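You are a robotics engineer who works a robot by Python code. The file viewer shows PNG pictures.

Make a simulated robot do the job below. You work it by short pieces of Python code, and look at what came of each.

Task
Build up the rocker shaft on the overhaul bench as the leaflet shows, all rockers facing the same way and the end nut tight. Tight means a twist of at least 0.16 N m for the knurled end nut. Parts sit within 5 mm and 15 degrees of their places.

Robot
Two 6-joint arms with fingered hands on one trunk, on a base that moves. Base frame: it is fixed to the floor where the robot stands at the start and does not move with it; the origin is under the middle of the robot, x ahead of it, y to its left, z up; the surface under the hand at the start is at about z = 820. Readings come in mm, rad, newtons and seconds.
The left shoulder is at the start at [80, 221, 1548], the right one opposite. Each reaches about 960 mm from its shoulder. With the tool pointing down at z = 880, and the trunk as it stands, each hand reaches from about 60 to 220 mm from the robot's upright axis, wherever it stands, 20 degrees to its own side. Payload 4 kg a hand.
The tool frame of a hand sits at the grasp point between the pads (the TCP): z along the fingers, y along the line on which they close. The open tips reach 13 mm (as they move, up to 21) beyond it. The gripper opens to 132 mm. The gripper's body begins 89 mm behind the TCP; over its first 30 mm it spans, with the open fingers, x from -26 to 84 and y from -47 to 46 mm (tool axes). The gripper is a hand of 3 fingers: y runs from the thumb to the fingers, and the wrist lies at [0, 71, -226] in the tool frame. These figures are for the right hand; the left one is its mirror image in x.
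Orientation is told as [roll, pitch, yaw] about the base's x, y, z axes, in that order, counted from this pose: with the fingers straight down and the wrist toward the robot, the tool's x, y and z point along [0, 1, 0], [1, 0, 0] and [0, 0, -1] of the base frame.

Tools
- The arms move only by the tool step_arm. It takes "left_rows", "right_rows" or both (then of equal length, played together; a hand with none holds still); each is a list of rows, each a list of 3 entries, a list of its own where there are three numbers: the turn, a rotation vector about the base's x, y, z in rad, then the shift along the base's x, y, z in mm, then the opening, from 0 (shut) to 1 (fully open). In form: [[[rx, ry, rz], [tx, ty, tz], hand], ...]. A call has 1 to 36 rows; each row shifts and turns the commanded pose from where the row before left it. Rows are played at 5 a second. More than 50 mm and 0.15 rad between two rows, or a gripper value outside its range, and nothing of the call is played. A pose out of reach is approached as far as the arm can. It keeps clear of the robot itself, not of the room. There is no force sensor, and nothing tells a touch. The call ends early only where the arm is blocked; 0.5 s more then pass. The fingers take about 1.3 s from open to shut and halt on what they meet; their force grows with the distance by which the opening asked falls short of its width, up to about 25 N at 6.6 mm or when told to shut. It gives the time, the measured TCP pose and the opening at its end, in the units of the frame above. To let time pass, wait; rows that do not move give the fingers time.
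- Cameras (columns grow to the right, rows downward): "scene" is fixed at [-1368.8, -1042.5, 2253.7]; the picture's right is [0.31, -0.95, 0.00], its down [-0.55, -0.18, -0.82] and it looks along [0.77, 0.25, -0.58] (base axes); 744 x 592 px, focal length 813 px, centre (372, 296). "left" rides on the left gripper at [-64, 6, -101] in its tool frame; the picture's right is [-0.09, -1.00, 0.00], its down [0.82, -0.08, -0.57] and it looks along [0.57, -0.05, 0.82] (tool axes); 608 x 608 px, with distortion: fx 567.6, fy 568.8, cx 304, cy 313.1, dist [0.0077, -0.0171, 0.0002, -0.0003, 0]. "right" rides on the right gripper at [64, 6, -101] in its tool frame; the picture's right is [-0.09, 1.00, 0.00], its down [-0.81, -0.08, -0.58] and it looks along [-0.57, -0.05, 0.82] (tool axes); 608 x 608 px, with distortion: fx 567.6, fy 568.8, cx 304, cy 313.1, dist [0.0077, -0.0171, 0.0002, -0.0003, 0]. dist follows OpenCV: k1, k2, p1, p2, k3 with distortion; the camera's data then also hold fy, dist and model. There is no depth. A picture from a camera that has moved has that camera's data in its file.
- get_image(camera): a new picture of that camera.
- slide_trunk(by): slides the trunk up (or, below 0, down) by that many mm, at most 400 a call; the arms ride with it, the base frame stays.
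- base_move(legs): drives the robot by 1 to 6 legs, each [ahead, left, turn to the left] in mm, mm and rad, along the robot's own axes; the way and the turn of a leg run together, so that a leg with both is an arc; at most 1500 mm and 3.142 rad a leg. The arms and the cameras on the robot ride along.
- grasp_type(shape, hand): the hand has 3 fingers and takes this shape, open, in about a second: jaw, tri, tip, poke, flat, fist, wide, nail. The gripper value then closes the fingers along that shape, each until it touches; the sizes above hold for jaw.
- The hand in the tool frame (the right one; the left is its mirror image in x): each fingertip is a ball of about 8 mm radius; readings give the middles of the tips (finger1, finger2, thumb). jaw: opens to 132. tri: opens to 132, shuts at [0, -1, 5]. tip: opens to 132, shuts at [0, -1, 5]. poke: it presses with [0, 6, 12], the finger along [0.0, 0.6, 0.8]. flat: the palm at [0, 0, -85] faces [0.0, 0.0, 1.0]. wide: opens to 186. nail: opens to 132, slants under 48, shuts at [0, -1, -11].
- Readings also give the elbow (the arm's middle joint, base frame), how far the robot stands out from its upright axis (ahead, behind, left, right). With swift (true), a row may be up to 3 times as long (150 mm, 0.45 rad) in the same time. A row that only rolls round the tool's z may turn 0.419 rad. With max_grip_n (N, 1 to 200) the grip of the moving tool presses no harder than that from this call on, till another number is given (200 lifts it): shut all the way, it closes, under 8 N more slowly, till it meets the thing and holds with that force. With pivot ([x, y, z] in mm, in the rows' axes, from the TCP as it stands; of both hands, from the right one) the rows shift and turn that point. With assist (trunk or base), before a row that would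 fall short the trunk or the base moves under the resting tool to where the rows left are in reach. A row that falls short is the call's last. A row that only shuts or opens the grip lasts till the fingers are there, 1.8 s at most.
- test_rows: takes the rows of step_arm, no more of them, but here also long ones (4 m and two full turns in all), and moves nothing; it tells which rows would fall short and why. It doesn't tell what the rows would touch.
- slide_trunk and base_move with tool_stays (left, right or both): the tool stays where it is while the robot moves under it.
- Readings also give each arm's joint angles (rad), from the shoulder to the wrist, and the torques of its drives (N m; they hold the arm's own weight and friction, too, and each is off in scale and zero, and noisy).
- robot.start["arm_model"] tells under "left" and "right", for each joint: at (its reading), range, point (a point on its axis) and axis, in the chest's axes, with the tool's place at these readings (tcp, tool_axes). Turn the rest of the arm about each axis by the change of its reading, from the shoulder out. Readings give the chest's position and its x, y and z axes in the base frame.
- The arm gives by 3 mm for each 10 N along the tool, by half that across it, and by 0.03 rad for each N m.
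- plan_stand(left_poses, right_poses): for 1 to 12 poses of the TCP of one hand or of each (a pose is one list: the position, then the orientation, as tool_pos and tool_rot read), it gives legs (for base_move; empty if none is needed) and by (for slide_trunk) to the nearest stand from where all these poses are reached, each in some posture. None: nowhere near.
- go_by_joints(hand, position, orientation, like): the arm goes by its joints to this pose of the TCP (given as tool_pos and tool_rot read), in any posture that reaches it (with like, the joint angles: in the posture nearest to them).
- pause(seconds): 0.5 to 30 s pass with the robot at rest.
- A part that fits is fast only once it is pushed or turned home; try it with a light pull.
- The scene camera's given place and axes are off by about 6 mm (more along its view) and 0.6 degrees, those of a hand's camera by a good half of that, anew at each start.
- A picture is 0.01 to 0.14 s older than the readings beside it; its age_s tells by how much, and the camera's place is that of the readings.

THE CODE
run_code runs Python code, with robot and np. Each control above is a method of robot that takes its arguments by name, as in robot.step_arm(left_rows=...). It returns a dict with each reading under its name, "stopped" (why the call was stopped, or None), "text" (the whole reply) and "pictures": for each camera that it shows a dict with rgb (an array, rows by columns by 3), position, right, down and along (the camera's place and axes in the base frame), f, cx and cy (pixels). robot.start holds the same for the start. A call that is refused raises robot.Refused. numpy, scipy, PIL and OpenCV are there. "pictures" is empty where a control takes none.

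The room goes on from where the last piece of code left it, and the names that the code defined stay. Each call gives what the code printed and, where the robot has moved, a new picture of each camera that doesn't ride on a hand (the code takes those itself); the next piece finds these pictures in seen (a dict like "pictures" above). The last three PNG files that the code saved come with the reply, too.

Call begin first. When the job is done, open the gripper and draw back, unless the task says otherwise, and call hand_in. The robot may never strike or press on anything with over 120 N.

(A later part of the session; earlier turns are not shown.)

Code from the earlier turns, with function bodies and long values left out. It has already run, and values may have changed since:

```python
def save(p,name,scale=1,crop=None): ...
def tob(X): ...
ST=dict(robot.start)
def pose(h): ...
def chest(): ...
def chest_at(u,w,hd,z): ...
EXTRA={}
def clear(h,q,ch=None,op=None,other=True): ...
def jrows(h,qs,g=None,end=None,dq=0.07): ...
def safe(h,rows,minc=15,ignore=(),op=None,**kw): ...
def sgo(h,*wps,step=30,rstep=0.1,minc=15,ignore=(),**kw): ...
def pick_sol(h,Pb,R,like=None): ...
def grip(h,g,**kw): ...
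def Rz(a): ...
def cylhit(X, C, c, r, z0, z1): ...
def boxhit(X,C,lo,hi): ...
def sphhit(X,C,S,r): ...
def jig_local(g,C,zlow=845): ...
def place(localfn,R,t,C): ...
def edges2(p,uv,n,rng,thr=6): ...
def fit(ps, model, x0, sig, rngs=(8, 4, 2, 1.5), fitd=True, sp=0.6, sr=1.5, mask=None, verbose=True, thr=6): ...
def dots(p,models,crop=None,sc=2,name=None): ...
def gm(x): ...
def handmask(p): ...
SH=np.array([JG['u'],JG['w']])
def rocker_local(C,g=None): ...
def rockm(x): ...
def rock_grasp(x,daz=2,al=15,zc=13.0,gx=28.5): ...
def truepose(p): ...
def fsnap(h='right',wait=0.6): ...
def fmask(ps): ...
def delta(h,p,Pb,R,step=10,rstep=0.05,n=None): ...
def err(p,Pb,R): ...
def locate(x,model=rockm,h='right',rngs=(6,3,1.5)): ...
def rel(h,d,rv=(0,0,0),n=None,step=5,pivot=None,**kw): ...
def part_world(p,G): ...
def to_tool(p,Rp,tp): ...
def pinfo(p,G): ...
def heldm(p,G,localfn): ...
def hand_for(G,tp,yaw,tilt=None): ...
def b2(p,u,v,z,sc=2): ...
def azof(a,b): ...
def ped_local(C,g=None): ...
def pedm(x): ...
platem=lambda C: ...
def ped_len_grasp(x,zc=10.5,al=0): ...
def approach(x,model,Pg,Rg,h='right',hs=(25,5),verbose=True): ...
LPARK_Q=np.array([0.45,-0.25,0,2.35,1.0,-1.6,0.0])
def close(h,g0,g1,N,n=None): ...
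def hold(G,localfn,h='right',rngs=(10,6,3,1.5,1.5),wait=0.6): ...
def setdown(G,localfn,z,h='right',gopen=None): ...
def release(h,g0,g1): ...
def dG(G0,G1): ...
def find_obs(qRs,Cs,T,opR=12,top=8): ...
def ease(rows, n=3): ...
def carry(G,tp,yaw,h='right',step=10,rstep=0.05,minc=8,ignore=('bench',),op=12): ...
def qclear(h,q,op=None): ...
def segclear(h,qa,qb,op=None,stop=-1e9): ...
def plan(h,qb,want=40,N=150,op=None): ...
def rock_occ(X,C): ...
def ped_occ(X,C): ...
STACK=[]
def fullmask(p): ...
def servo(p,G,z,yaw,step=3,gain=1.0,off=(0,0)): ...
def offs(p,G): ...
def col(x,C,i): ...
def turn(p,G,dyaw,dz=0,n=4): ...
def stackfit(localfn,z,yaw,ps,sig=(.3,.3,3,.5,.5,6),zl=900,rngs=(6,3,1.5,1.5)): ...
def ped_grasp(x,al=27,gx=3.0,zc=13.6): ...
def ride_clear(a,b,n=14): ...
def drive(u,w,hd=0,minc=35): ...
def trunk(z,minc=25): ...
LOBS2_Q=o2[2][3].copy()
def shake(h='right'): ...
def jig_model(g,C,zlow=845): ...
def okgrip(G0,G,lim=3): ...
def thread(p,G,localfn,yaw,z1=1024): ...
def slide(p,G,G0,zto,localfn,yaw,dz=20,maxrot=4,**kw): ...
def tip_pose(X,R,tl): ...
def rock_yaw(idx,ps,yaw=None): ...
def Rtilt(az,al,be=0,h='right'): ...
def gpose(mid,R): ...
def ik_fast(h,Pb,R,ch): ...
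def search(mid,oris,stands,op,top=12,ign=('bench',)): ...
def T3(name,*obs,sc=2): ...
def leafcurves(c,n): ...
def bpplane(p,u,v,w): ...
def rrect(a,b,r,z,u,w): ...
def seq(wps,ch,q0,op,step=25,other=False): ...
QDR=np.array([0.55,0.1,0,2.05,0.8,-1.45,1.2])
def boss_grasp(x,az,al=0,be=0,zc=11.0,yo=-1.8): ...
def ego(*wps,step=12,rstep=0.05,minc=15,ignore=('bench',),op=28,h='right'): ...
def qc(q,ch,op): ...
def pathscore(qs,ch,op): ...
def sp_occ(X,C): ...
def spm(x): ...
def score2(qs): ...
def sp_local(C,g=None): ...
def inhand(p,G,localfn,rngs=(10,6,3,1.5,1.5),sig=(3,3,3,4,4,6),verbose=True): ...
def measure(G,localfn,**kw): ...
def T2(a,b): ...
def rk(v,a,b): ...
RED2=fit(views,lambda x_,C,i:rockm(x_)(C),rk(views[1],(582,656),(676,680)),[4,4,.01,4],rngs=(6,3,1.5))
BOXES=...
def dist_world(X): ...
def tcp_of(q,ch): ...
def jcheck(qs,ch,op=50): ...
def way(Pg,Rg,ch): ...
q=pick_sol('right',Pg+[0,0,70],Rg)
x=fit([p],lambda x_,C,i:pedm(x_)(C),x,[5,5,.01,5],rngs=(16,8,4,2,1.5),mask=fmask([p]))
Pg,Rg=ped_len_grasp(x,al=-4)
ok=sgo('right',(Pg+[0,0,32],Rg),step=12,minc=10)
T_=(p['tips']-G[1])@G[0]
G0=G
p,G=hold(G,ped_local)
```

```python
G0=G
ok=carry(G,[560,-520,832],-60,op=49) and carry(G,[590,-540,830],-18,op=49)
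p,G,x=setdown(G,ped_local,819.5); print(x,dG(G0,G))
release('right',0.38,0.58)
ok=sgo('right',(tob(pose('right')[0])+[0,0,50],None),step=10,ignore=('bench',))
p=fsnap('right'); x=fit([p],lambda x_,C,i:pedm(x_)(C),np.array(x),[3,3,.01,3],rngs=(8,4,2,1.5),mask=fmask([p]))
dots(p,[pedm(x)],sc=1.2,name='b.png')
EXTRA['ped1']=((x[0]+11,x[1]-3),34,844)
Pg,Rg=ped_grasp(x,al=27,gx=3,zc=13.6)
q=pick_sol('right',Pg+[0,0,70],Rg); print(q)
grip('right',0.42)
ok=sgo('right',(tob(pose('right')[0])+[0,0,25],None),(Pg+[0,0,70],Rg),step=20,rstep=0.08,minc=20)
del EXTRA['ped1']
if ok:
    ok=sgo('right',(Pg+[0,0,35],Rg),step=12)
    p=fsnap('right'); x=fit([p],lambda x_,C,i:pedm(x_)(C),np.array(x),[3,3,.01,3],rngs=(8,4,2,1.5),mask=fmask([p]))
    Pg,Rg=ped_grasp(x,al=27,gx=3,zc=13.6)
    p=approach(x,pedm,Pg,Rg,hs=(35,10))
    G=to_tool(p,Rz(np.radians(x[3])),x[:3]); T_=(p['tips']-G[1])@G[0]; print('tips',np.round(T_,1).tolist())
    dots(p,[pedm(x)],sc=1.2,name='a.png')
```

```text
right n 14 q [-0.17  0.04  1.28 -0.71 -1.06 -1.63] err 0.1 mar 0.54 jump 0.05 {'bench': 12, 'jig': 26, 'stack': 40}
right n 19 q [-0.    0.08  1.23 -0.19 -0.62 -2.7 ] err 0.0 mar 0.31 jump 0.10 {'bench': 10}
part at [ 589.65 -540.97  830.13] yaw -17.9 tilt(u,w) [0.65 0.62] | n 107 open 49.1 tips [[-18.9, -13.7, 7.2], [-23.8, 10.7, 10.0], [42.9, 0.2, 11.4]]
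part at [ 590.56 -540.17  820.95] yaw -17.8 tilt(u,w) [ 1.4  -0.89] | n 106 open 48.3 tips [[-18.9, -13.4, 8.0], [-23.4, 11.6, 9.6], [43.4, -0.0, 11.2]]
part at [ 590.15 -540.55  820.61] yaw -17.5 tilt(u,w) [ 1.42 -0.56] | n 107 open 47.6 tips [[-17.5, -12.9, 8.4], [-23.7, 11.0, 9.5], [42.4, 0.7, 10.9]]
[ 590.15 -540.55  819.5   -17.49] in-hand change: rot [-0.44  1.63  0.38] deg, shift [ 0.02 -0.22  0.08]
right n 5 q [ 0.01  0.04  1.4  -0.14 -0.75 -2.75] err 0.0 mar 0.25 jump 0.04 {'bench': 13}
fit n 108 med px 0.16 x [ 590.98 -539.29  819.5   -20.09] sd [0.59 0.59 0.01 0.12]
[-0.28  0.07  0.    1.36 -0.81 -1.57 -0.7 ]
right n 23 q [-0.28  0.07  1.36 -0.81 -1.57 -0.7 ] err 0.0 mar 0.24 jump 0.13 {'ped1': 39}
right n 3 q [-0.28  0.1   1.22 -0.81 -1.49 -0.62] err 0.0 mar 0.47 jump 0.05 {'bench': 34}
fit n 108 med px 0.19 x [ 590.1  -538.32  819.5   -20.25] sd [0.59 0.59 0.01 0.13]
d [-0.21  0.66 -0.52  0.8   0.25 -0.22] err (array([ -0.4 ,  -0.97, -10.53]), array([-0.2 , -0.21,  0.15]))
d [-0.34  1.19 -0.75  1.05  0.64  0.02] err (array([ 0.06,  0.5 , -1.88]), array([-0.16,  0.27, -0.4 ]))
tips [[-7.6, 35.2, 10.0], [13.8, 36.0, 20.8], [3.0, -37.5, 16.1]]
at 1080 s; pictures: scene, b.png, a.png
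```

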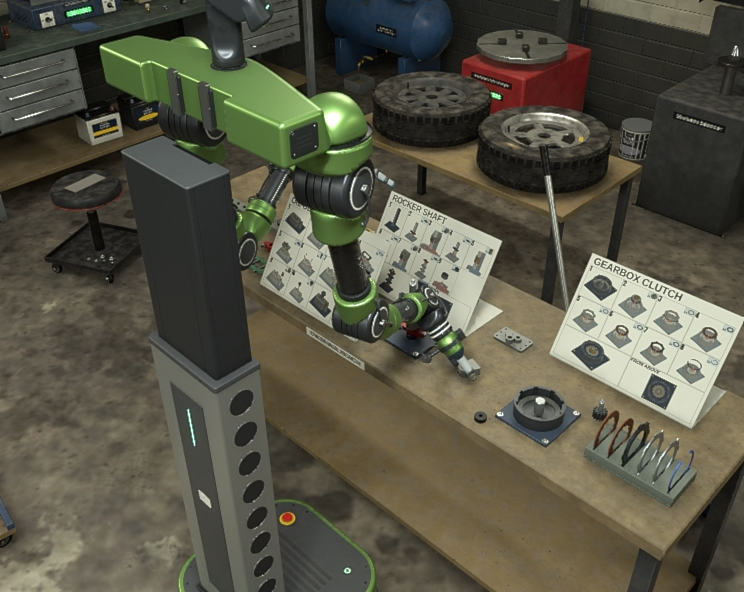

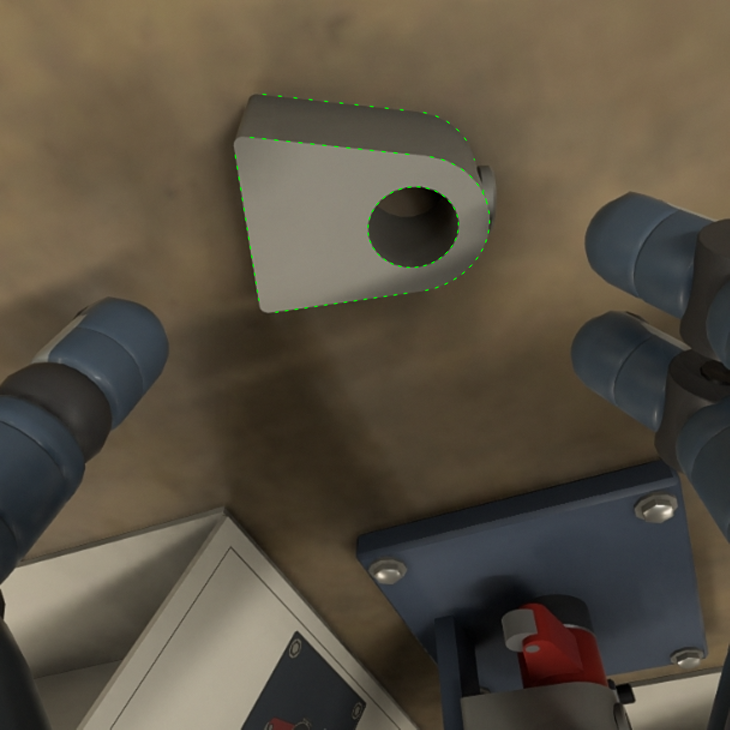

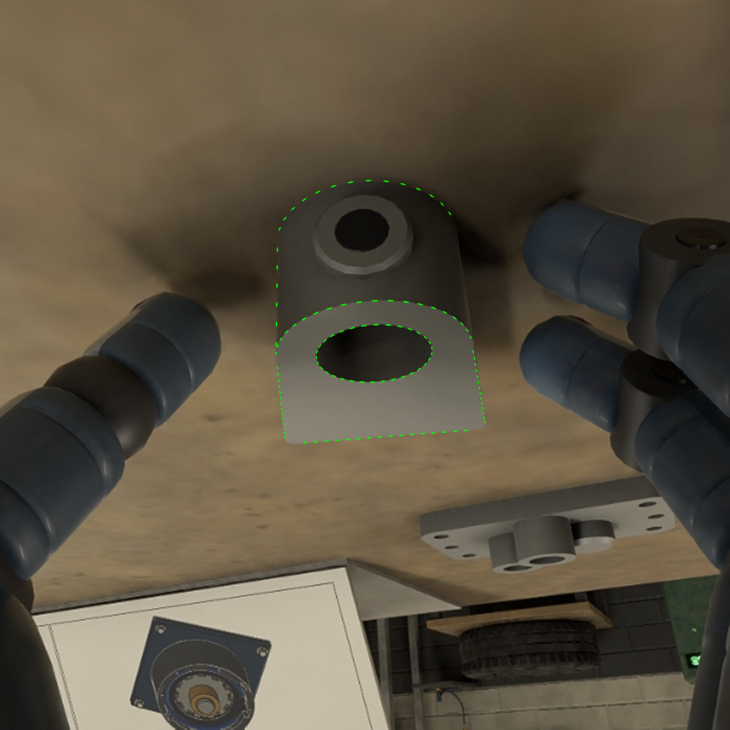

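```python
rel('right',[0,0.2,-1.5],n=1); p=locate(x,pedm)
G=to_tool(p,Rz(np.radians(x[3])),x[:3]); T_=(p['tips']-G[1])@G[0]; print('tips',np.round(T_,1).tolist())
close('right',0.42,0.22,18)
p,G=hold(G,ped_local); G0=G
rel('right',[0,0,10],n=5)
p,G=hold(G,ped_local); print(dG(G0,G)); G0=G
shake(); p,G=hold(G,ped_local); print(dG(G0,G))
dots(p,[heldm(p,G,ped_local)],sc=1.2,name='a.png')
for z in (1040,1015,968):
    Pt,Rt=hand_for(G,[SH[0],SH[1],z],0.7); q_=pick_sol('right',Pt,Rt); print(z,q_,{k:round(v) for k,v in clear('right',q_,op=36).items() if v<45})
```

```text
tips [[-7.7, 35.8, 9.5], [14.0, 37.0, 20.7], [3.0, -36.4, 15.7]]
part at [ 593.39 -537.    820.3 ] yaw -25.5 tilt(u,w) [0.3  1.38] | n 97 open 33.9 tips [[-10.8, 19.5, 9.5], [9.8, 24.1, 20.3], [3.2, -22.9, 14.4]]
part at [ 591.98 -538.09  827.58] yaw -25.2 tilt(u,w) [-0.57  1.56] | n 102 open 32.0 tips [[-11.3, 20.0, 10.0], [9.9, 24.0, 20.5], [3.2, -23.3, 15.8]]
in-hand change: rot [ 0.62 -0.86  0.38] deg, shift [ 0.78 -0.27 -0.6 ]
part at [ 592.32 -539.25  826.37] yaw -25.2 tilt(u,w) [-0.55  1.61] | n 102 open 32.0 tips [[-11.3, 20.0, 10.0], [9.8, 24.0, 20.5], [3.2, -23.3, 15.8]]
in-hand change: rot [ 0. -0. -0.] deg, shift [ 0.02  0.   -0.  ]
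1040 [-0.63  0.17  0.    1.68 -0.82 -1.8  -1.08] {'gp': 43, 'shaft': 23}
1015 [-0.63  0.16  0.    1.62 -0.81 -1.75 -1.03] {'gp': 37, 'shaft': 10, 'post': 37}
968 [-0.63  0.16  0.    1.49 -0.8  -1.66 -0.93] {'gp': 33, 'shaft': 8, 'post': 21, 'stack': 0}
at 1091 s; pictures: scene, a.png
```

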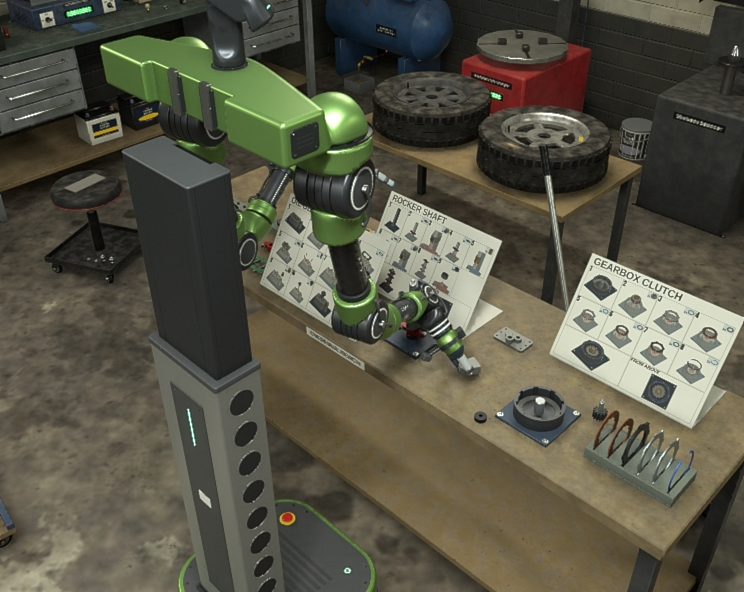

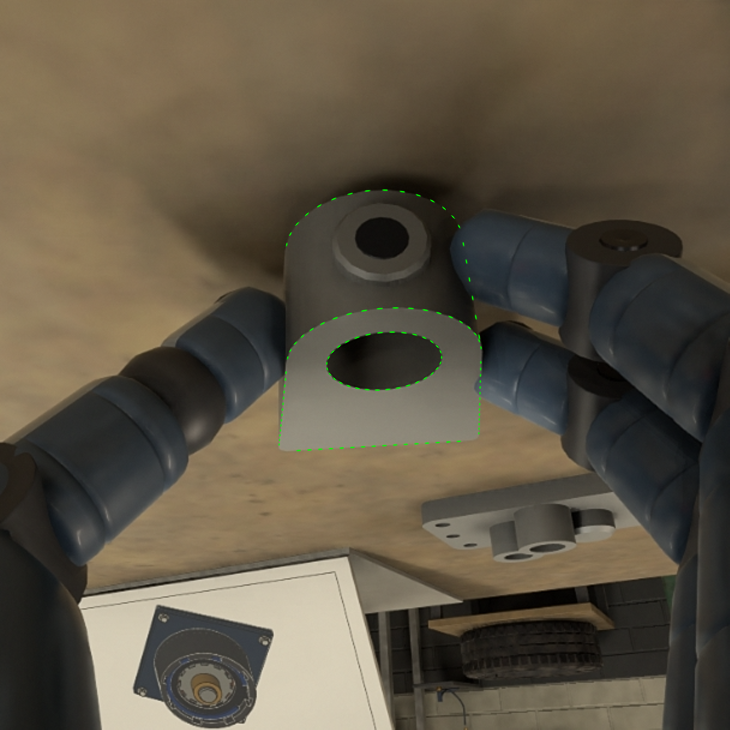

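```python
G0=G; YP=0.7
for tp_,yw in [([585,-525,880],-10),([575,-480,1040],YP)]:
    ok=carry(G,tp_,yw,op=32)
    if not ok: break
    p,G=hold(G,ped_local); print(dG(G0,G))
    if not okgrip(G0,G): print('grip changed'); ok=False; break
if ok:
    ok=carry(G,[SH[0],SH[1],1038],YP,step=9,op=32)
    p,G=measure(G,ped_local); print(dG(G0,G), ST['right_opening'])
```

```text
right n 10 q [-0.26 -0.02  1.44 -0.81 -1.36 -0.9 ] err 0.1 mar 0.58 jump 0.06 {'bench': 10}
part at [ 583.7  -524.95  878.75] yaw -10.2 tilt(u,w) [0.16 0.11] | n 94 open 32.0 tips [[-11.2, 20.0, 9.9], [9.9, 24.0, 20.4], [3.4, -23.3, 15.7]]
in-hand change: rot [ 0.01  0.08 -0.07] deg, shift [-0.16  0.01  0.08]
right n 21 q [-0.35 -0.06  1.96 -0.77 -1.63 -1.31] err 0.0 mar 0.38 jump 0.04 {'stack': 60}
part at [ 577.76 -480.51 1041.24] yaw 0.7 tilt(u,w) [ 1.12 -0.27] | n 98 open 32.0 tips [[-11.6, 19.6, 9.9], [9.8, 24.1, 20.6], [3.2, -23.1, 15.7]]
in-hand change: rot [-0.06  0.85  0.02] deg, shift [-0.23 -0.19  0.11]
right n 21 q [-0.64  0.17  1.68 -0.83 -1.79 -1.07] err 0.0 mar 0.22 jump 0.02 {'shaft': 15, 'gp': 44, 'post': 54}
off shaft [-0.5   0.97] z 1037.20 yaw 0.7 tilt [0.34 0.28] | n [160, 187] tips [[-11.5, 19.7, 9.7], [9.9, 24.1, 20.5], [3.2, -23.1, 15.6]]
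in-hand change: rot [-0.01  1.06  0.11] deg, shift [-0.35 -0.18  0.22] 32.0
at 1104 s; pictures: scene, a.png
```

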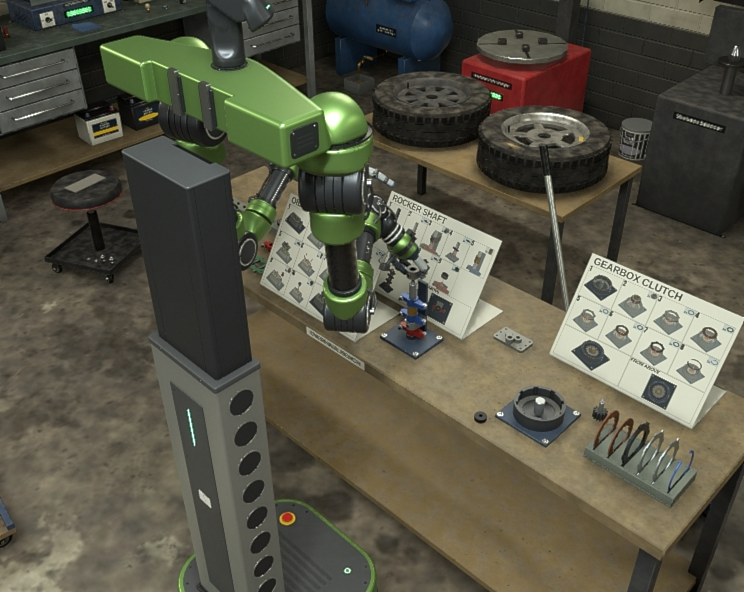

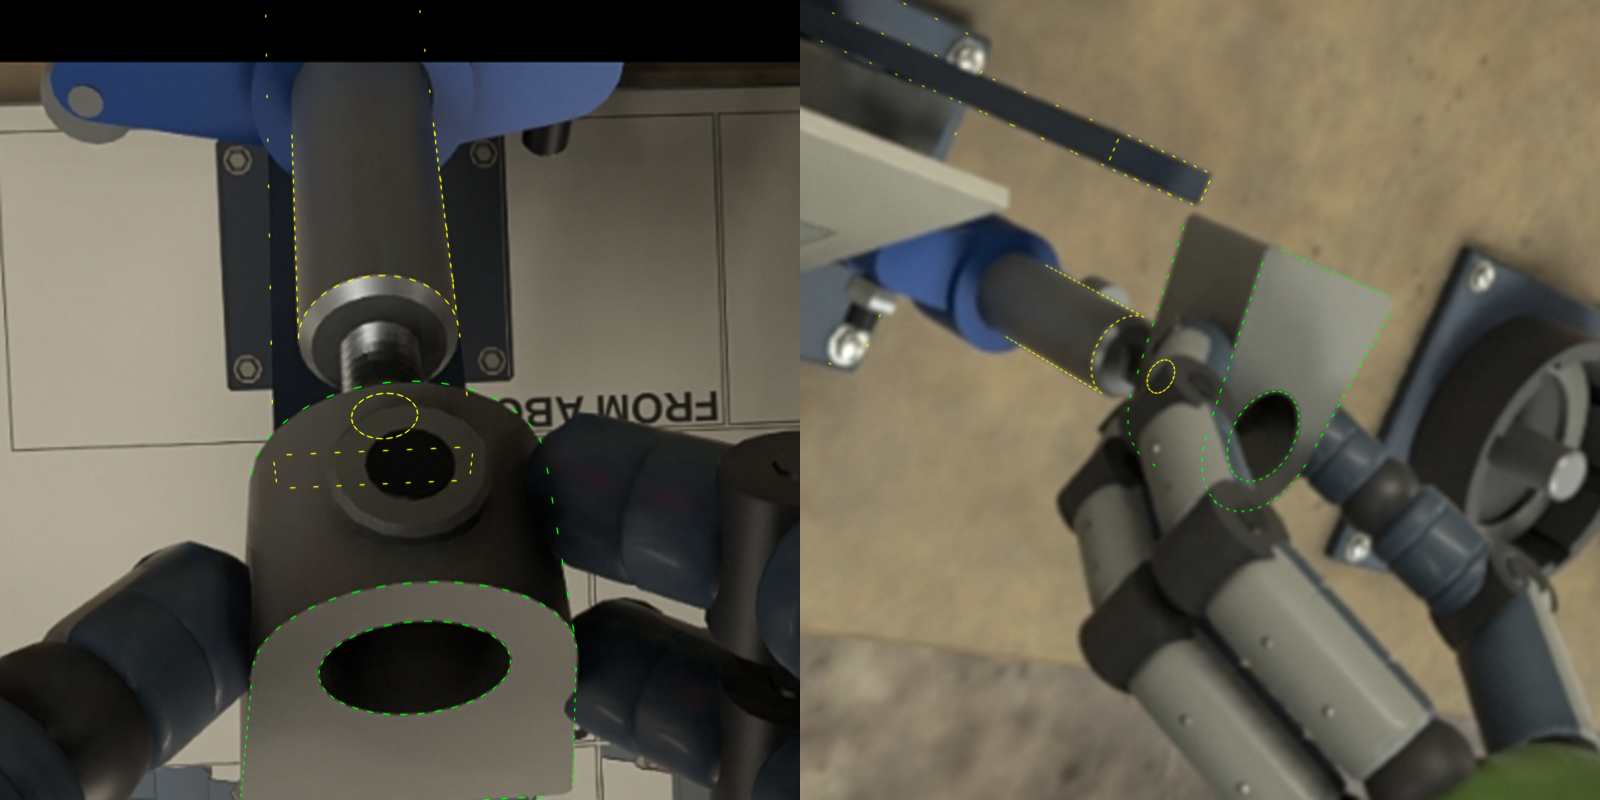

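```python
p,G,G0,ok=thread(p,G,ped_local,YP); print(ok)
```

```text
off shaft [ 1.11 -0.32] z 1024.10 yaw 0.7 tilt [-0.49  0.07] | n [134, 155] tips [[-11.5, 19.7, 9.7], [9.8, 24.1, 20.5], [3.3, -23.1, 15.6]]
off shaft [-0.36  0.66] z 1018.58 yaw 0.8 tilt [-0.35 -0.26] | n [129, 153] tips [[-11.6, 19.7, 9.7], [9.8, 24.1, 20.4], [3.1, -23.1, 15.6]]
off shaft [ 0.02 -0.83] z 1018.44 yaw 0.6 tilt [-0.32 -0.31] | n [129, 157] tips [[-11.8, 19.6, 9.8], [9.6, 24.1, 20.5], [3.1, -23.1, 15.7]]
off shaft [ 0.48 -0.38] z 1017.68 yaw 0.7 tilt [-0.64 -0.08] | n [131, 149] tips [[-11.7, 19.7, 9.8], [9.8, 24.1, 20.4], [3.2, -23.1, 15.4]]
off shaft [-0.84 -0.36] z 1018.99 yaw 0.5 tilt [0.76 0.05] | n [130, 160] tips [[-11.7, 19.6, 9.8], [9.6, 24.1, 20.6], [3.2, -23.1, 15.6]]
off shaft [-0.44  0.32] z 1018.90 yaw 0.7 tilt [-0.1  -0.09] | n [131, 157] tips [[-11.5, 19.6, 9.7], [9.9, 24.1, 20.4], [3.2, -23.1, 15.6]]
off shaft [-0.21  0.47] z 1012.26 yaw 0.6 tilt [0.1  0.09] | n [122, 149] tips [[-11.6, 19.6, 9.8], [9.8, 24.1, 20.5], [3.2, -23.1, 15.6]]
in-hand change: rot [-0.13  0.24 -0.14] deg, shift [ 0.02 -0.01 -0.1 ]
off shaft [0.34 0.3 ] z 1004.61 yaw 0.5 tilt [0.61 0.13] | n [112, 132] tips [[-11.7, 19.7, 9.7], [9.6, 24.1, 20.7], [3.1, -23.1, 15.6]]
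in-hand change: rot [-0.25  0.65 -0.15] deg, shift [-0.02 -0.1  -0.09]
True
at 1116 s; pictures: scene, a.png
```

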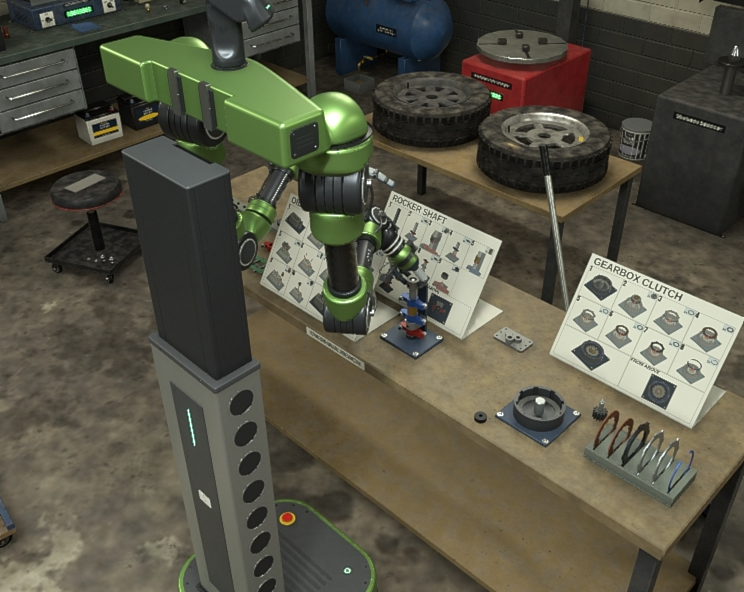

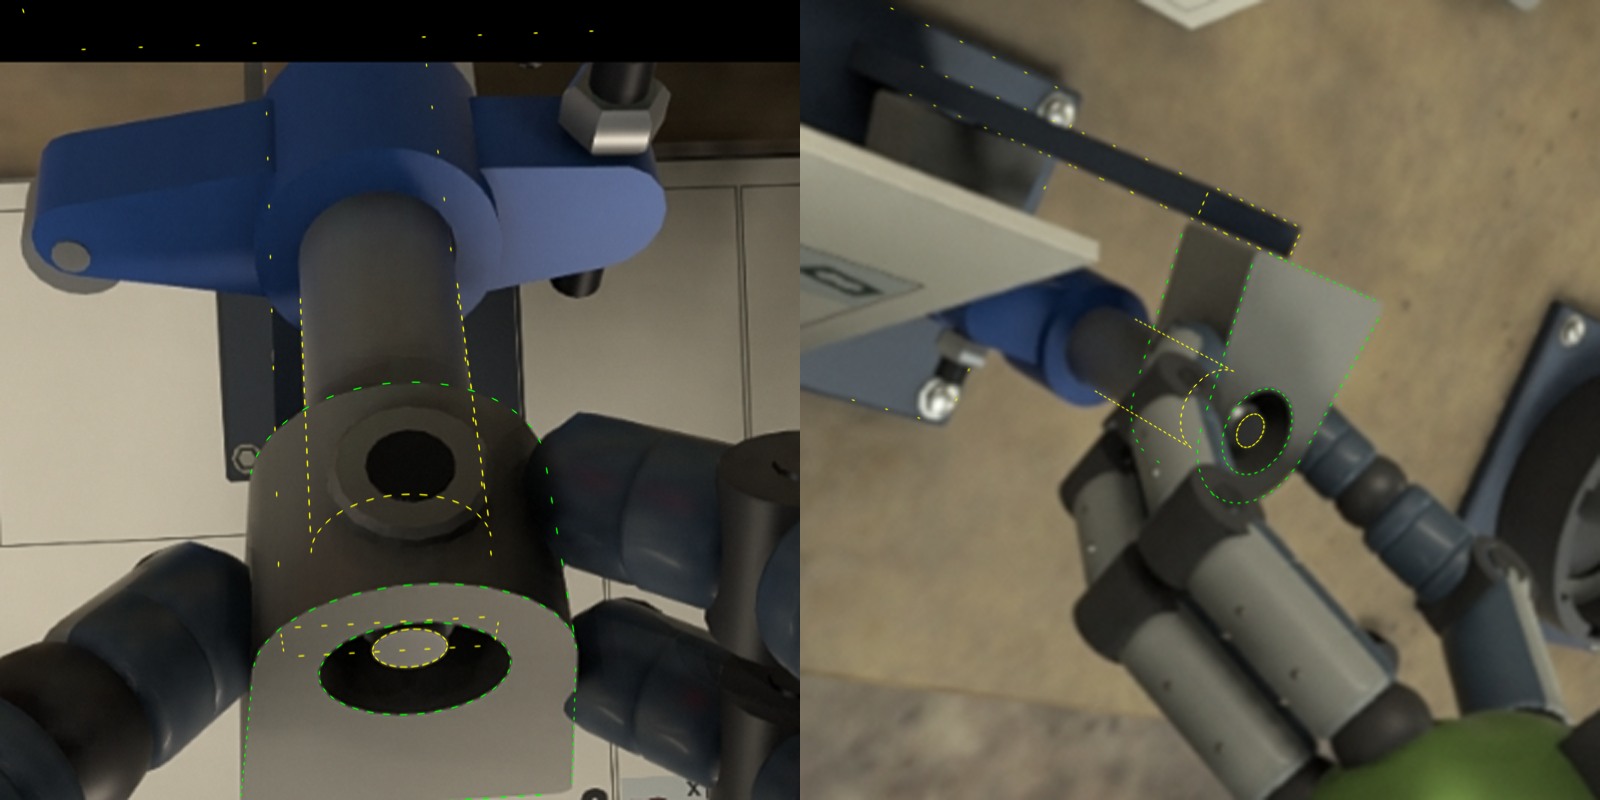

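```python
p,G,ok=slide(p,G,G0,975,ped_local,YP,dz=7.5)
print(ok, {k:round(v,1) for k,v in clear('right',np.array(ST['right_joint angles'])).items() if v<50})
if ok:
    o,z,t=offs(p,G); rel('right',[0,0,968.0-z],n=4)
    p,G=measure(G,ped_local,rngs=(4,2,1.5)); print(dG(G0,G))
```

```text
off shaft [0.33 0.19] z 998.28 yaw 0.6 tilt [0.58 0.03] | n [113, 142] tips [[-11.7, 19.6, 9.8], [9.6, 24.1, 20.6], [3.1, -23.1, 15.6]]
    in-hand change: rot [-0.22  0.58 -0.18] deg, shift [ 0.06 -0.03 -0.1 ]
off shaft [0.49 0.34] z 990.48 yaw 0.6 tilt [-0.1  0.1] | n [111, 151] tips [[-11.9, 19.7, 9.9], [9.6, 24.1, 20.6], [2.9, -23.1, 15.7]]
    in-hand change: rot [-0.16 -0.04 -0.11] deg, shift [ 0.33 -0.06 -0.19]
off shaft [0.07 0.1 ] z 982.58 yaw 0.5 tilt [-0.06  0.26] | n [105, 159] tips [[-12.2, 19.6, 10.1], [9.2, 24.0, 20.7], [2.7, -23.2, 15.7]]
    in-hand change: rot [-0.28 -0.02 -0.24] deg, shift [ 0.58 -0.02 -0.27]
off shaft [0.52 0.33] z 973.79 yaw 0.5 tilt [0.01 0.21] | n [118, 157] tips [[-12.3, 19.6, 10.1], [9.1, 24.0, 20.8], [2.6, -23.2, 15.7]]
    in-hand change: rot [-0.32  0.06 -0.27] deg, shift [ 0.72 -0.03 -0.29]
True {'gp': 32.5, 'shaft': 5.8, 'post': 24.3, 'stack': 6.7}
off shaft [0.63 0.28] z 968.25 yaw 0.5 tilt [0.04 0.23] | n [122, 151] tips [[-12.5, 19.5, 10.1], [8.9, 24.0, 20.8], [2.4, -23.2, 15.7]]
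in-hand change: rot [-0.29  0.08 -0.24] deg, shift [ 0.87  0.02 -0.31]
at 1124 s; pictures: scene, a.png
```

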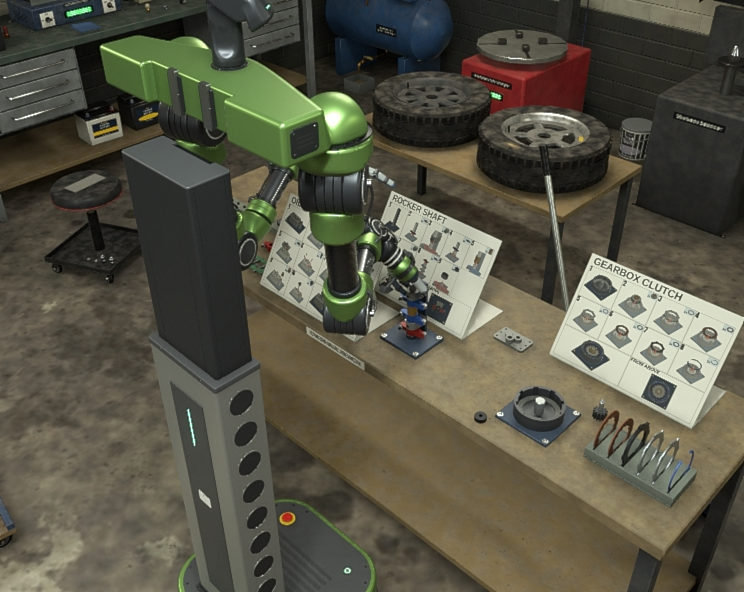

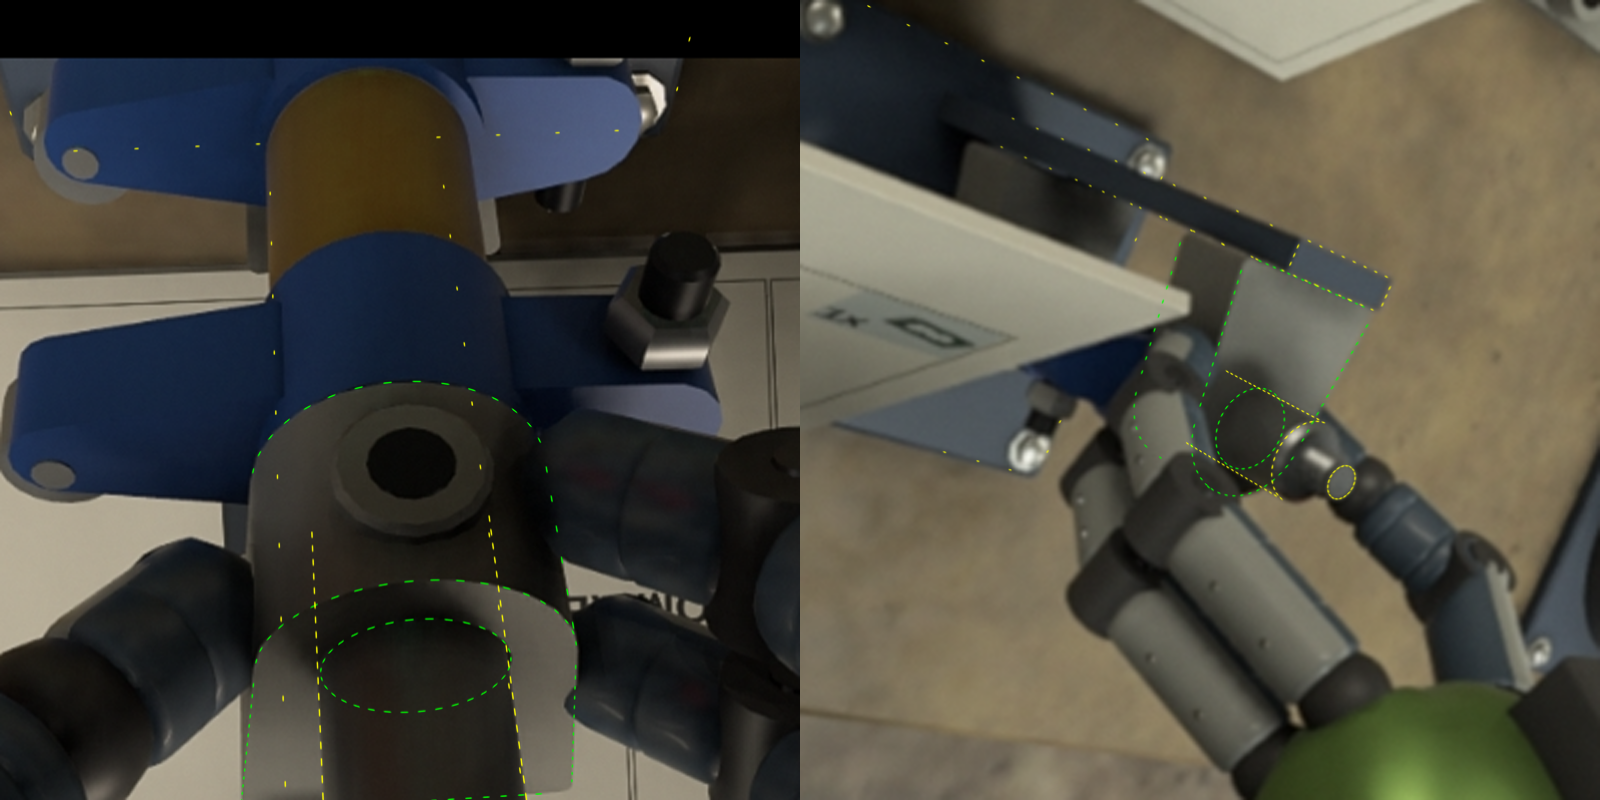

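```python
release('right',0.24,0.42)
rel('right',[-8,0,5]); rel('right',[-32,0,8]); rel('right',[-10,0,20])
p=fsnap('right')
S6=stackfit(ped_local,968,0.7,[p]); STACK.append(S6)
print([round(rock_yaw(i,[p]),1) for i in (0,2,4)])
save(p,'a.png',1.5)
```

```text
seated: off [-0.16  0.04] z 967.69 yaw 0.6 tilt [-0.02 -0.04]
seated: off [-0.03  0.1 ] z 845.79 yaw -84.8 tilt [0.09 0.06]
seated: off [-0.05  0.25] z 891.52 yaw -89.4 tilt [-0.02  0.1 ]
seated: off [-0.11  0.27] z 945.80 yaw -89.8 tilt [-0.2   0.44]
[np.float64(-84.8), np.float64(-89.4), np.float64(-89.8)]
at 1131 s; pictures: scene, a.png
```

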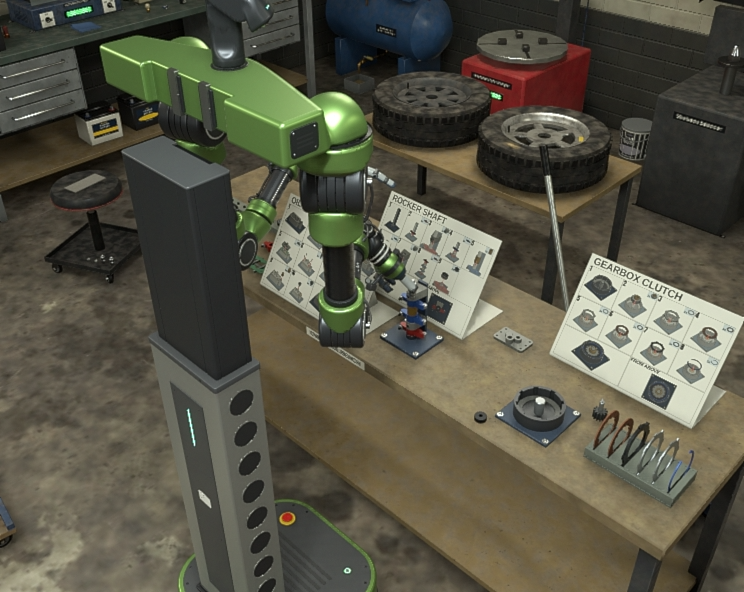

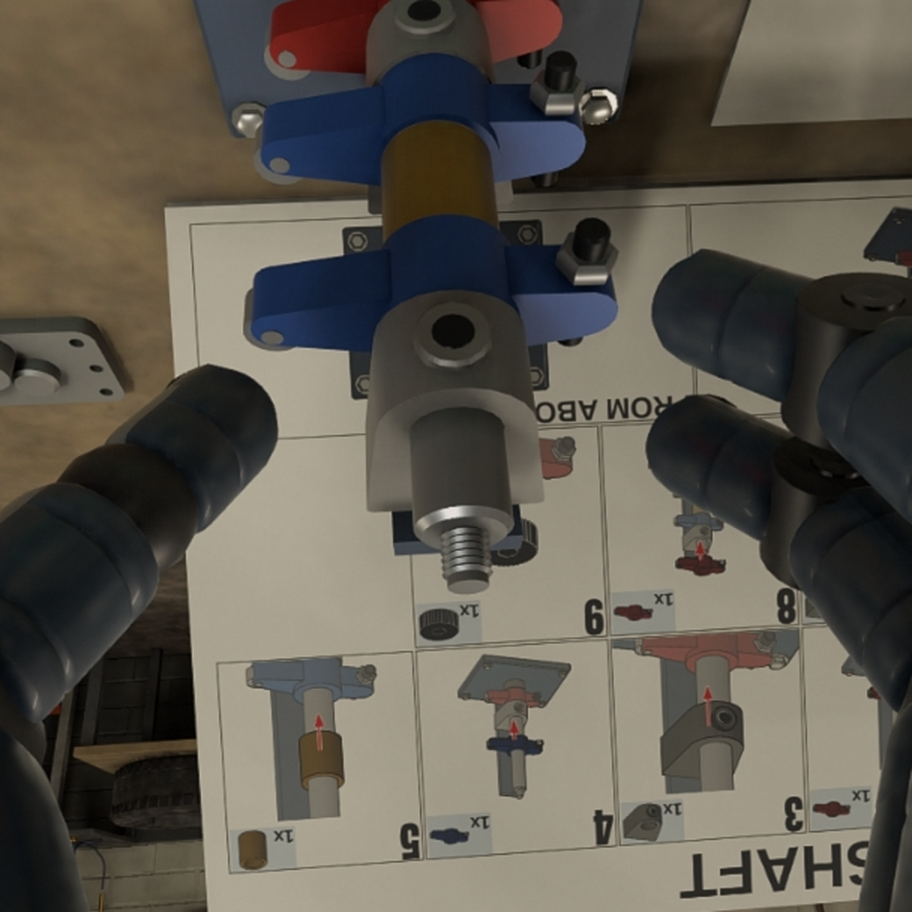

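```python
ok=sgo('right',(tob(pose('right')[0])+[-20,-50,70],None),minc=15,ignore=('shaft','stack'))
ok=safe('left',jrows('left',plan('left',LPARK_Q)),25)
ok=safe('right',jrows('right',plan('right',QDR)),25)
red_ex=EXTRA.pop('red2')
stands=[(u_,w_,hd,z_) for u_ in (50,100) for w_ in (250,350,450,550) for hd in (0,20,40) for z_ in (1500,1570)]
print('pick'); _=search([RED2[0],RED2[1],832],[(az,al,be) for az in (264,270) for al in (0,-8) for be in (0,)],stands,50,top=8)
for st in [(112,-409,0,1500),(60,-370,0,1548)]:
  ch=chest_at(*st)
  for az,al,be in [(264,0,0),(270,0,0),(270,-8,0),(270,-8,5),(270,-8,-5),(264,-8,0)]:
    o=[]
    for z,op in ((1040,27),(992,27),(992,38)):
        Pb,R=boss_grasp([SH[0],SH[1],z],az,al,be,zc=12.5); S_=ik_fast('right',Pb,R,ch)
        o.append([(round(m_,2),{k:round(v,1) for k,v in clear('right',q_,ch,op=op,other=False).items() if v<30 and k not in('shaft','stack')}) for q_,m_ in S_])
    print(st,(az,al,be),o)
```

```text
right n 3 q [-0.65 -0.04  2.03 -0.86 -1.89 -1.17] err 0.0 mar 0.12 jump 0.11 {'shaft': 43, 'stack': 49}
plan clearance 53 via 0
left n 29 q [ 0.45 -0.25  2.35  1.   -1.6  -0.  ] err 0.0 mar 0.22 jump 0.07 {'gp': 53}
plan clearance 70 via 0
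right n 34 q [ 0.55  0.1   2.05  0.8  -1.45  1.2 ] err 0.0 mar 0.14 jump 0.07 {}
pick
-1 gasket (100, 250, 20, 1500) (270, 0, 0) [-0.33  0.05  1.44 -0.51 -0.98 -2.29] 0.72
-1 gasket (50, 250, 40, 1570) (270, 0, 0) [ 0.14  0.    1.28 -0.52 -0.74 -2.3 ] 0.71
-1 gasket (50, 250, 0, 1500) (270, 0, 0) [-0.59  0.43  0.92 -0.51 -0.82 -2.29] 0.71
-1 gasket (100, 250, 0, 1500) (270, 0, 0) [-0.65  0.29  1.14 -0.52 -0.91 -2.27] 0.73
-1 gasket (100, 250, 40, 1570) (270, 0, 0) [ 0.06 -0.11  1.4  -0.57 -0.79 -2.2 ] 0.8
-1 gasket (50, 250, 20, 1570) (270, 0, 0) [-0.26  0.24  0.98 -0.59 -0.72 -2.18] 0.82
-1 gasket (100, 250, 20, 1570) (270, 0, 0) [-0.33  0.11  1.15 -0.6  -0.79 -2.13] 0.87
-1 gasket (50, 350, 0, 1570) (270, 0, 0) [-0.42  0.36  0.81 -0.5  -0.57 -2.39] 0.61
(112, -409, 0, 1500) (264, 0, 0) [[(0.44, {})], [(0.55, {'post': 5.3})], [(0.55, {'post': 2.0})]]
(112, -409, 0, 1500) (270, 0, 0) [[(0.46, {})], [(0.51, {'post': 5.3})], [(0.51, {'post': 1.9})]]
(112, -409, 0, 1500) (270, -8, 0) [[(0.49, {})], [(0.53, {'post': 5.2})], [(0.53, {'post': 1.9})]]
(112, -409, 0, 1500) (270, -8, 5) [[(0.52, {})], [(0.58, {'post': 7.7})], [(0.58, {'post': 3.2})]]
(112, -409, 0, 1500) (270, -8, -5) [[(0.46, {})], [(0.49, {'post': 1.9})], [(0.49, {'post': 1.2})]]
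(112, -409, 0, 1500) (264, -8, 0) [[(0.51, {})], [(0.64, {'post': 5.2})], [(0.64, {'post': 2.0})]]
(60, -370, 0, 1548) (264, 0, 0) [[(0.51, {})], [(0.56, {'post': 5.3})], [(0.56, {'post': 2.0})]]
(60, -370, 0, 1548) (270, 0, 0) [[(0.4, {})], [(0.45, {'post': 5.3})], [(0.45, {'post': 1.9})]]
(60, -370, 0, 1548) (270, -8, 0) [[(0.41, {})], [(0.44, {'post': 5.2})], [(0.44, {'post': 1.9})]]
(60, -370, 0, 1548) (270, -8, 5) [[(0.45, {})], [(0.49, {'post': 7.7})], [(0.49, {'post': 3.2})]]
(60, -370, 0, 1548) (270, -8, -5) [[(0.38, {})], [(0.4, {'post': 1.9})], [(0.4, {'post': 1.2})]]
(60, -370, 0, 1548) (264, -8, 0) [[(0.52, {})], [(0.57, {'post': 5.2})], [(0.57, {'post': 2.0})]]
at 1146 s; pictures: scene
```

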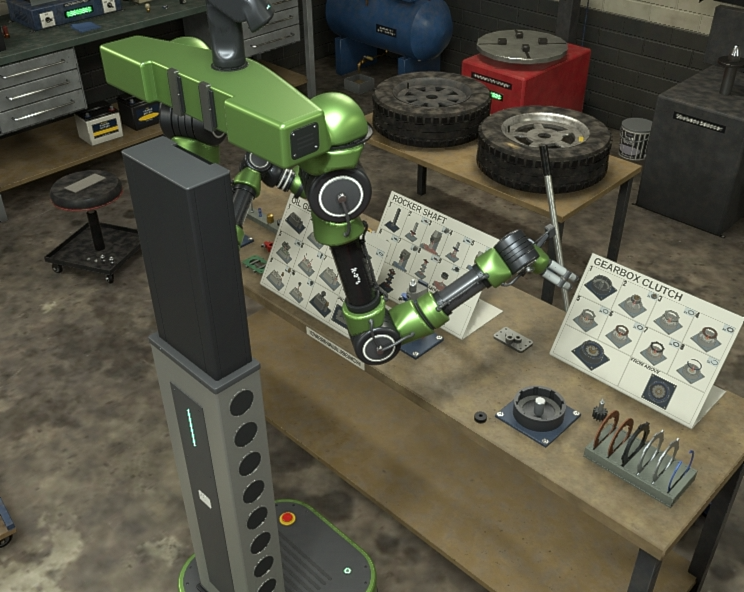

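```python
stands=[(u_,w_,hd,z_) for u_ in (60,100) for w_ in (250,350,450,550) for hd in (0,20) for z_ in (1500,1570)]
out=search([RED2[0],RED2[1],832],[(270,al,3) for al in (0,-4)],stands,42,top=10,ign=('bench','gasket'))
for o in out[:4]:
    ch=chest_at(*o[2]); Pg,Rg=boss_grasp(RED2,*o[3],zc=12.5)
    print(o[2],o[3]); _=seq([(Pg,Rg),(Pg+[0,0,60],Rg),(Pg+[-20,30,160],Rg),(Pg+[-20,30,300],Rg)],ch,o[4],42)
```

```text
13 rackL (60, 250, 20, 1500) (270, 0, 3) [-0.29  0.12  1.35 -0.54 -0.91 -2.29] 0.72
13 rackL (100, 250, 20, 1500) (270, 0, 3) [-0.35  0.03  1.46 -0.57 -0.95 -2.23] 0.77
13 rackL (60, 250, 0, 1500) (270, 0, 3) [-0.62  0.37  1.01 -0.57 -0.81 -2.24] 0.76
13 rackL (100, 250, 0, 1500) (270, 0, 3) [-0.67  0.26  1.16 -0.58 -0.88 -2.22] 0.78
13 rackL (60, 250, 20, 1570) (270, 0, 3) [-0.29  0.19  1.04 -0.67 -0.71 -2.1 ] 0.9
13 rackL (100, 250, 20, 1570) (270, 0, 3) [-0.35  0.09  1.17 -0.68 -0.77 -2.06] 0.94
13 rackL (100, 350, 20, 1500) (270, 0, 3) [-0.12 -0.12  1.62 -0.42 -0.85 -2.5 ] 0.5
13 rackL (100, 350, 0, 1500) (270, 0, 3) [-0.48  0.1   1.37 -0.43 -0.83 -2.48] 0.53
13 rackL (100, 250, 0, 1570) (270, 0, 3) [-0.67  0.36  0.79 -0.75 -0.67 -1.99] 0.76
13 rackL (60, 350, 20, 1570) (270, 0, 3) [-0.07  0.03  1.24 -0.49 -0.63 -2.42] 0.59
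(60, 250, 20, 1500) (270, 0, 3)
right n 14 q [-0.37  0.3   2.02 -0.47 -1.7  -2.63] err 0.0 mar 0.31 jump 0.07 {'gasket': 17, 'rackL': 21, 'bench': 22, 'rackitems': 31, 'Thandle': 44, 'gp': 49, 'pump': 56, 'Tshaft': 57}
(100, 250, 20, 1500) (270, 0, 3)
right n 14 q [-0.44  0.24  2.12 -0.51 -1.75 -2.61] err 0.0 mar 0.25 jump 0.06 {'gasket': 17, 'rackL': 21, 'bench': 22, 'rackitems': 31, 'Thandle': 44, 'gp': 49, 'pump': 56, 'Tshaft': 57}
(60, 250, 0, 1500) (270, 0, 3)
right n 14 q [-0.69  0.48  1.74 -0.45 -1.59 -2.61] err 0.0 mar 0.39 jump 0.08 {'gasket': 17, 'rackL': 21, 'bench': 22, 'rackitems': 31, 'Thandle': 44, 'gp': 49, 'pump': 56, 'Tshaft': 57}
(100, 250, 0, 1500) (270, 0, 3)
right n 14 q [-0.74  0.41  1.85 -0.48 -1.65 -2.59] err 0.0 mar 0.36 jump 0.07 {'gasket': 17, 'rackL': 21, 'bench': 22, 'rackitems': 31, 'Thandle': 44, 'gp': 49, 'pump': 56, 'Tshaft': 57}
at 1146 s; pictures: none, as the robot has not moved
```

```python
EXTRA['red2']=red_ex
ok=drive(70,300,0)
ORI=(270,-2,3)
Pg,Rg=boss_grasp(RED2,*ORI,zc=12.5)
grip('right',0.33)
q=pick_sol('right',Pg+[-20,30,280],Rg); print(q)
ok=ok and safe('right',jrows('right',plan('right',q,want=50),end=(Pg+[-20,30,280],Rg)),35)
ok=ok and trunk(1505)
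ok=ok and sgo('right',(Pg+[-20,30,160],Rg),(Pg+[0,0,65],Rg),step=18,minc=25)
if ok:
    p=fsnap('right'); x=fit([p],lambda x_,C,i:rockm(x_)(C),np.array(RED2),[3,3,.01,3],rngs=(12,6,3,1.5),mask=fmask([p]))
    dots(p,[rockm(x)],sc=1.5,name='a.png')
```

```text
{}
base [ 65.6 316.6   1. ] None
[-0.55  0.25  0.    1.81 -0.36 -1.39 -2.62]
plan clearance 102 via 0
right n 56 q [-0.55  0.25  1.81 -0.36 -1.39 -2.62] err 0.0 mar 0.39 jump 0.07 {}
chest [203.0, 252.1, 1506.2] None
right n 10 q [-0.47  0.19  1.43 -0.37 -0.96 -2.53] err 0.0 mar 0.40 jump 0.05 {'rackitems': 39, 'gp': 45, 'red2': 45, 'Thandle': 52, 'rackL': 56, 'Tshaft': 56, 'gasket': 57, 'pump': 57}
fit n 140 med px 0.11 x [624.43 318.97 819.5  -89.44] sd [0.59 0.59 0.01 0.1 ]
at 1169 s; pictures: scene, a.png
```

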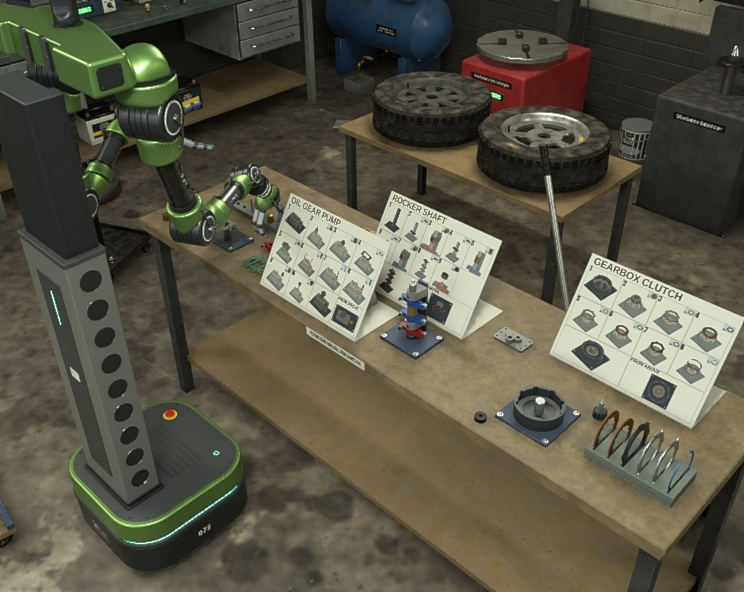

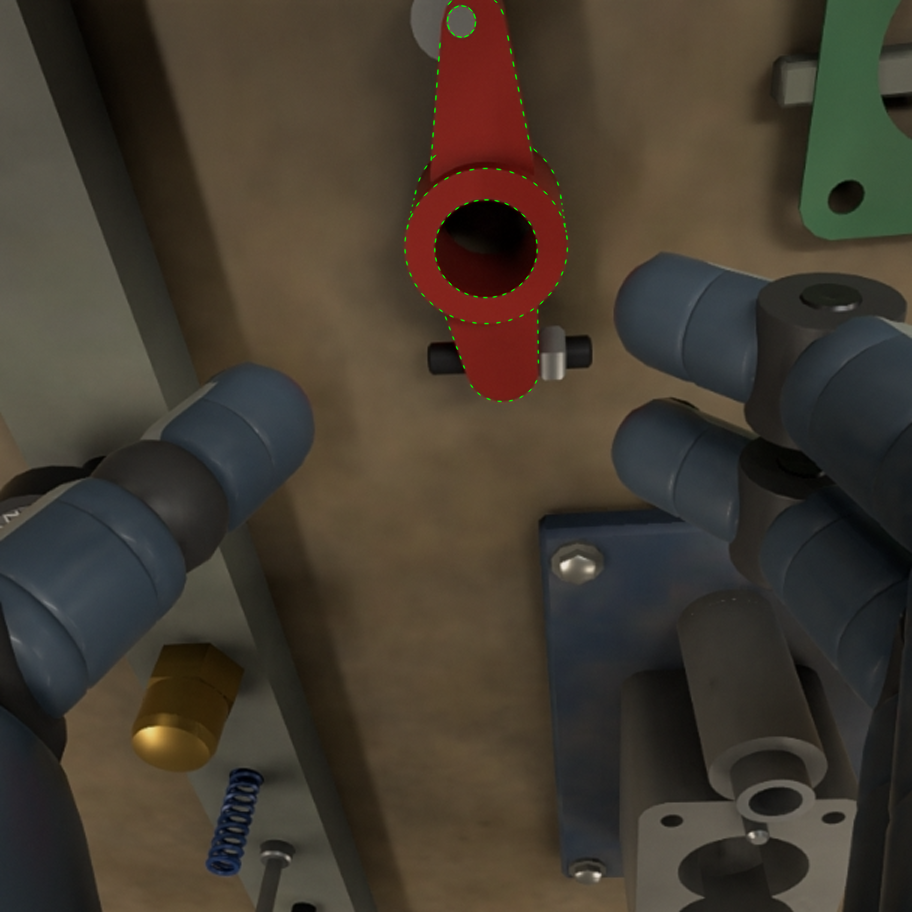

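```python
print(b2(p,803,215,829,1.5),b2(p,776,80,827,1.5))
BOXES['gasket']=([496,224,800],[571,331,830])
EXTRA.pop('red2')
Pg,Rg=boss_grasp(x,*ORI,zc=12.5)
ok=sgo('right',(Pg+[0,0,28],Rg),step=10,minc=15)
p=approach(x,rockm,Pg,Rg,hs=(28,8))
G=to_tool(p,Rz(np.radians(x[3])),x[:3]); T_=(p['tips']-G[1])@G[0]; print('tips',np.round(T_,1).tolist())
dots(p,[rockm(x)],sc=1.2,name='b.png')
close('right',0.33,0.16,18)
p,G=hold(G,rocker_local); G0=G
rel('right',[0,0,14],n=6)
p,G=hold(G,rocker_local); print(dG(G0,G))
dots(p,[heldm(p,G,rocker_local)],sc=1.2,name='a.png')
```

```text
[559.75 321.88 829.  ] [567.86 295.82 827.  ]
right n 4 q [-0.47  0.2   1.31 -0.41 -0.86 -2.47] err 0.0 mar 0.49 jump 0.04 {'rackL': 25, 'gasket': 29, 'bench': 30, 'rackitems': 33, 'Thandle': 45, 'gp': 47, 'Tshaft': 55, 'pump': 59}
d [ 0.66  0.57 -0.61  0.46  0.5  -0.99] err (array([-0.23,  0.1 , -8.5 ]), array([-0.2 ,  0.11, -0.02]))
d [ 1.01  0.89 -0.31  0.04  0.04 -0.21] err (array([ 0.48,  0.23, -0.64]), array([ 0.26, -0.37, -0.01]))
tips [[11.3, -29.2, 10.7], [-12.1, -28.5, 11.5], [0.2, 31.8, 15.2]]
part at [623.48 317.81 820.45] yaw -89.0 tilt(u,w) [-2.32 -0.32] | n 134 open 28.6 tips [[12.1, -17.6, 10.9], [-12.4, -17.2, 13.5], [0.6, 22.6, 15.3]]
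part at [623.95 318.77 834.73] yaw -89.0 tilt(u,w) [-2.33 -0.39] | n 140 open 28.6 tips [[12.1, -17.6, 11.0], [-12.4, -17.2, 13.6], [0.6, 22.6, 15.4]]
in-hand change: rot [ 0.04 -0.01 -0.02] deg, shift [ 0.01  0.   -0.06]
at 1180 s; pictures: scene, b.png, a.png
```

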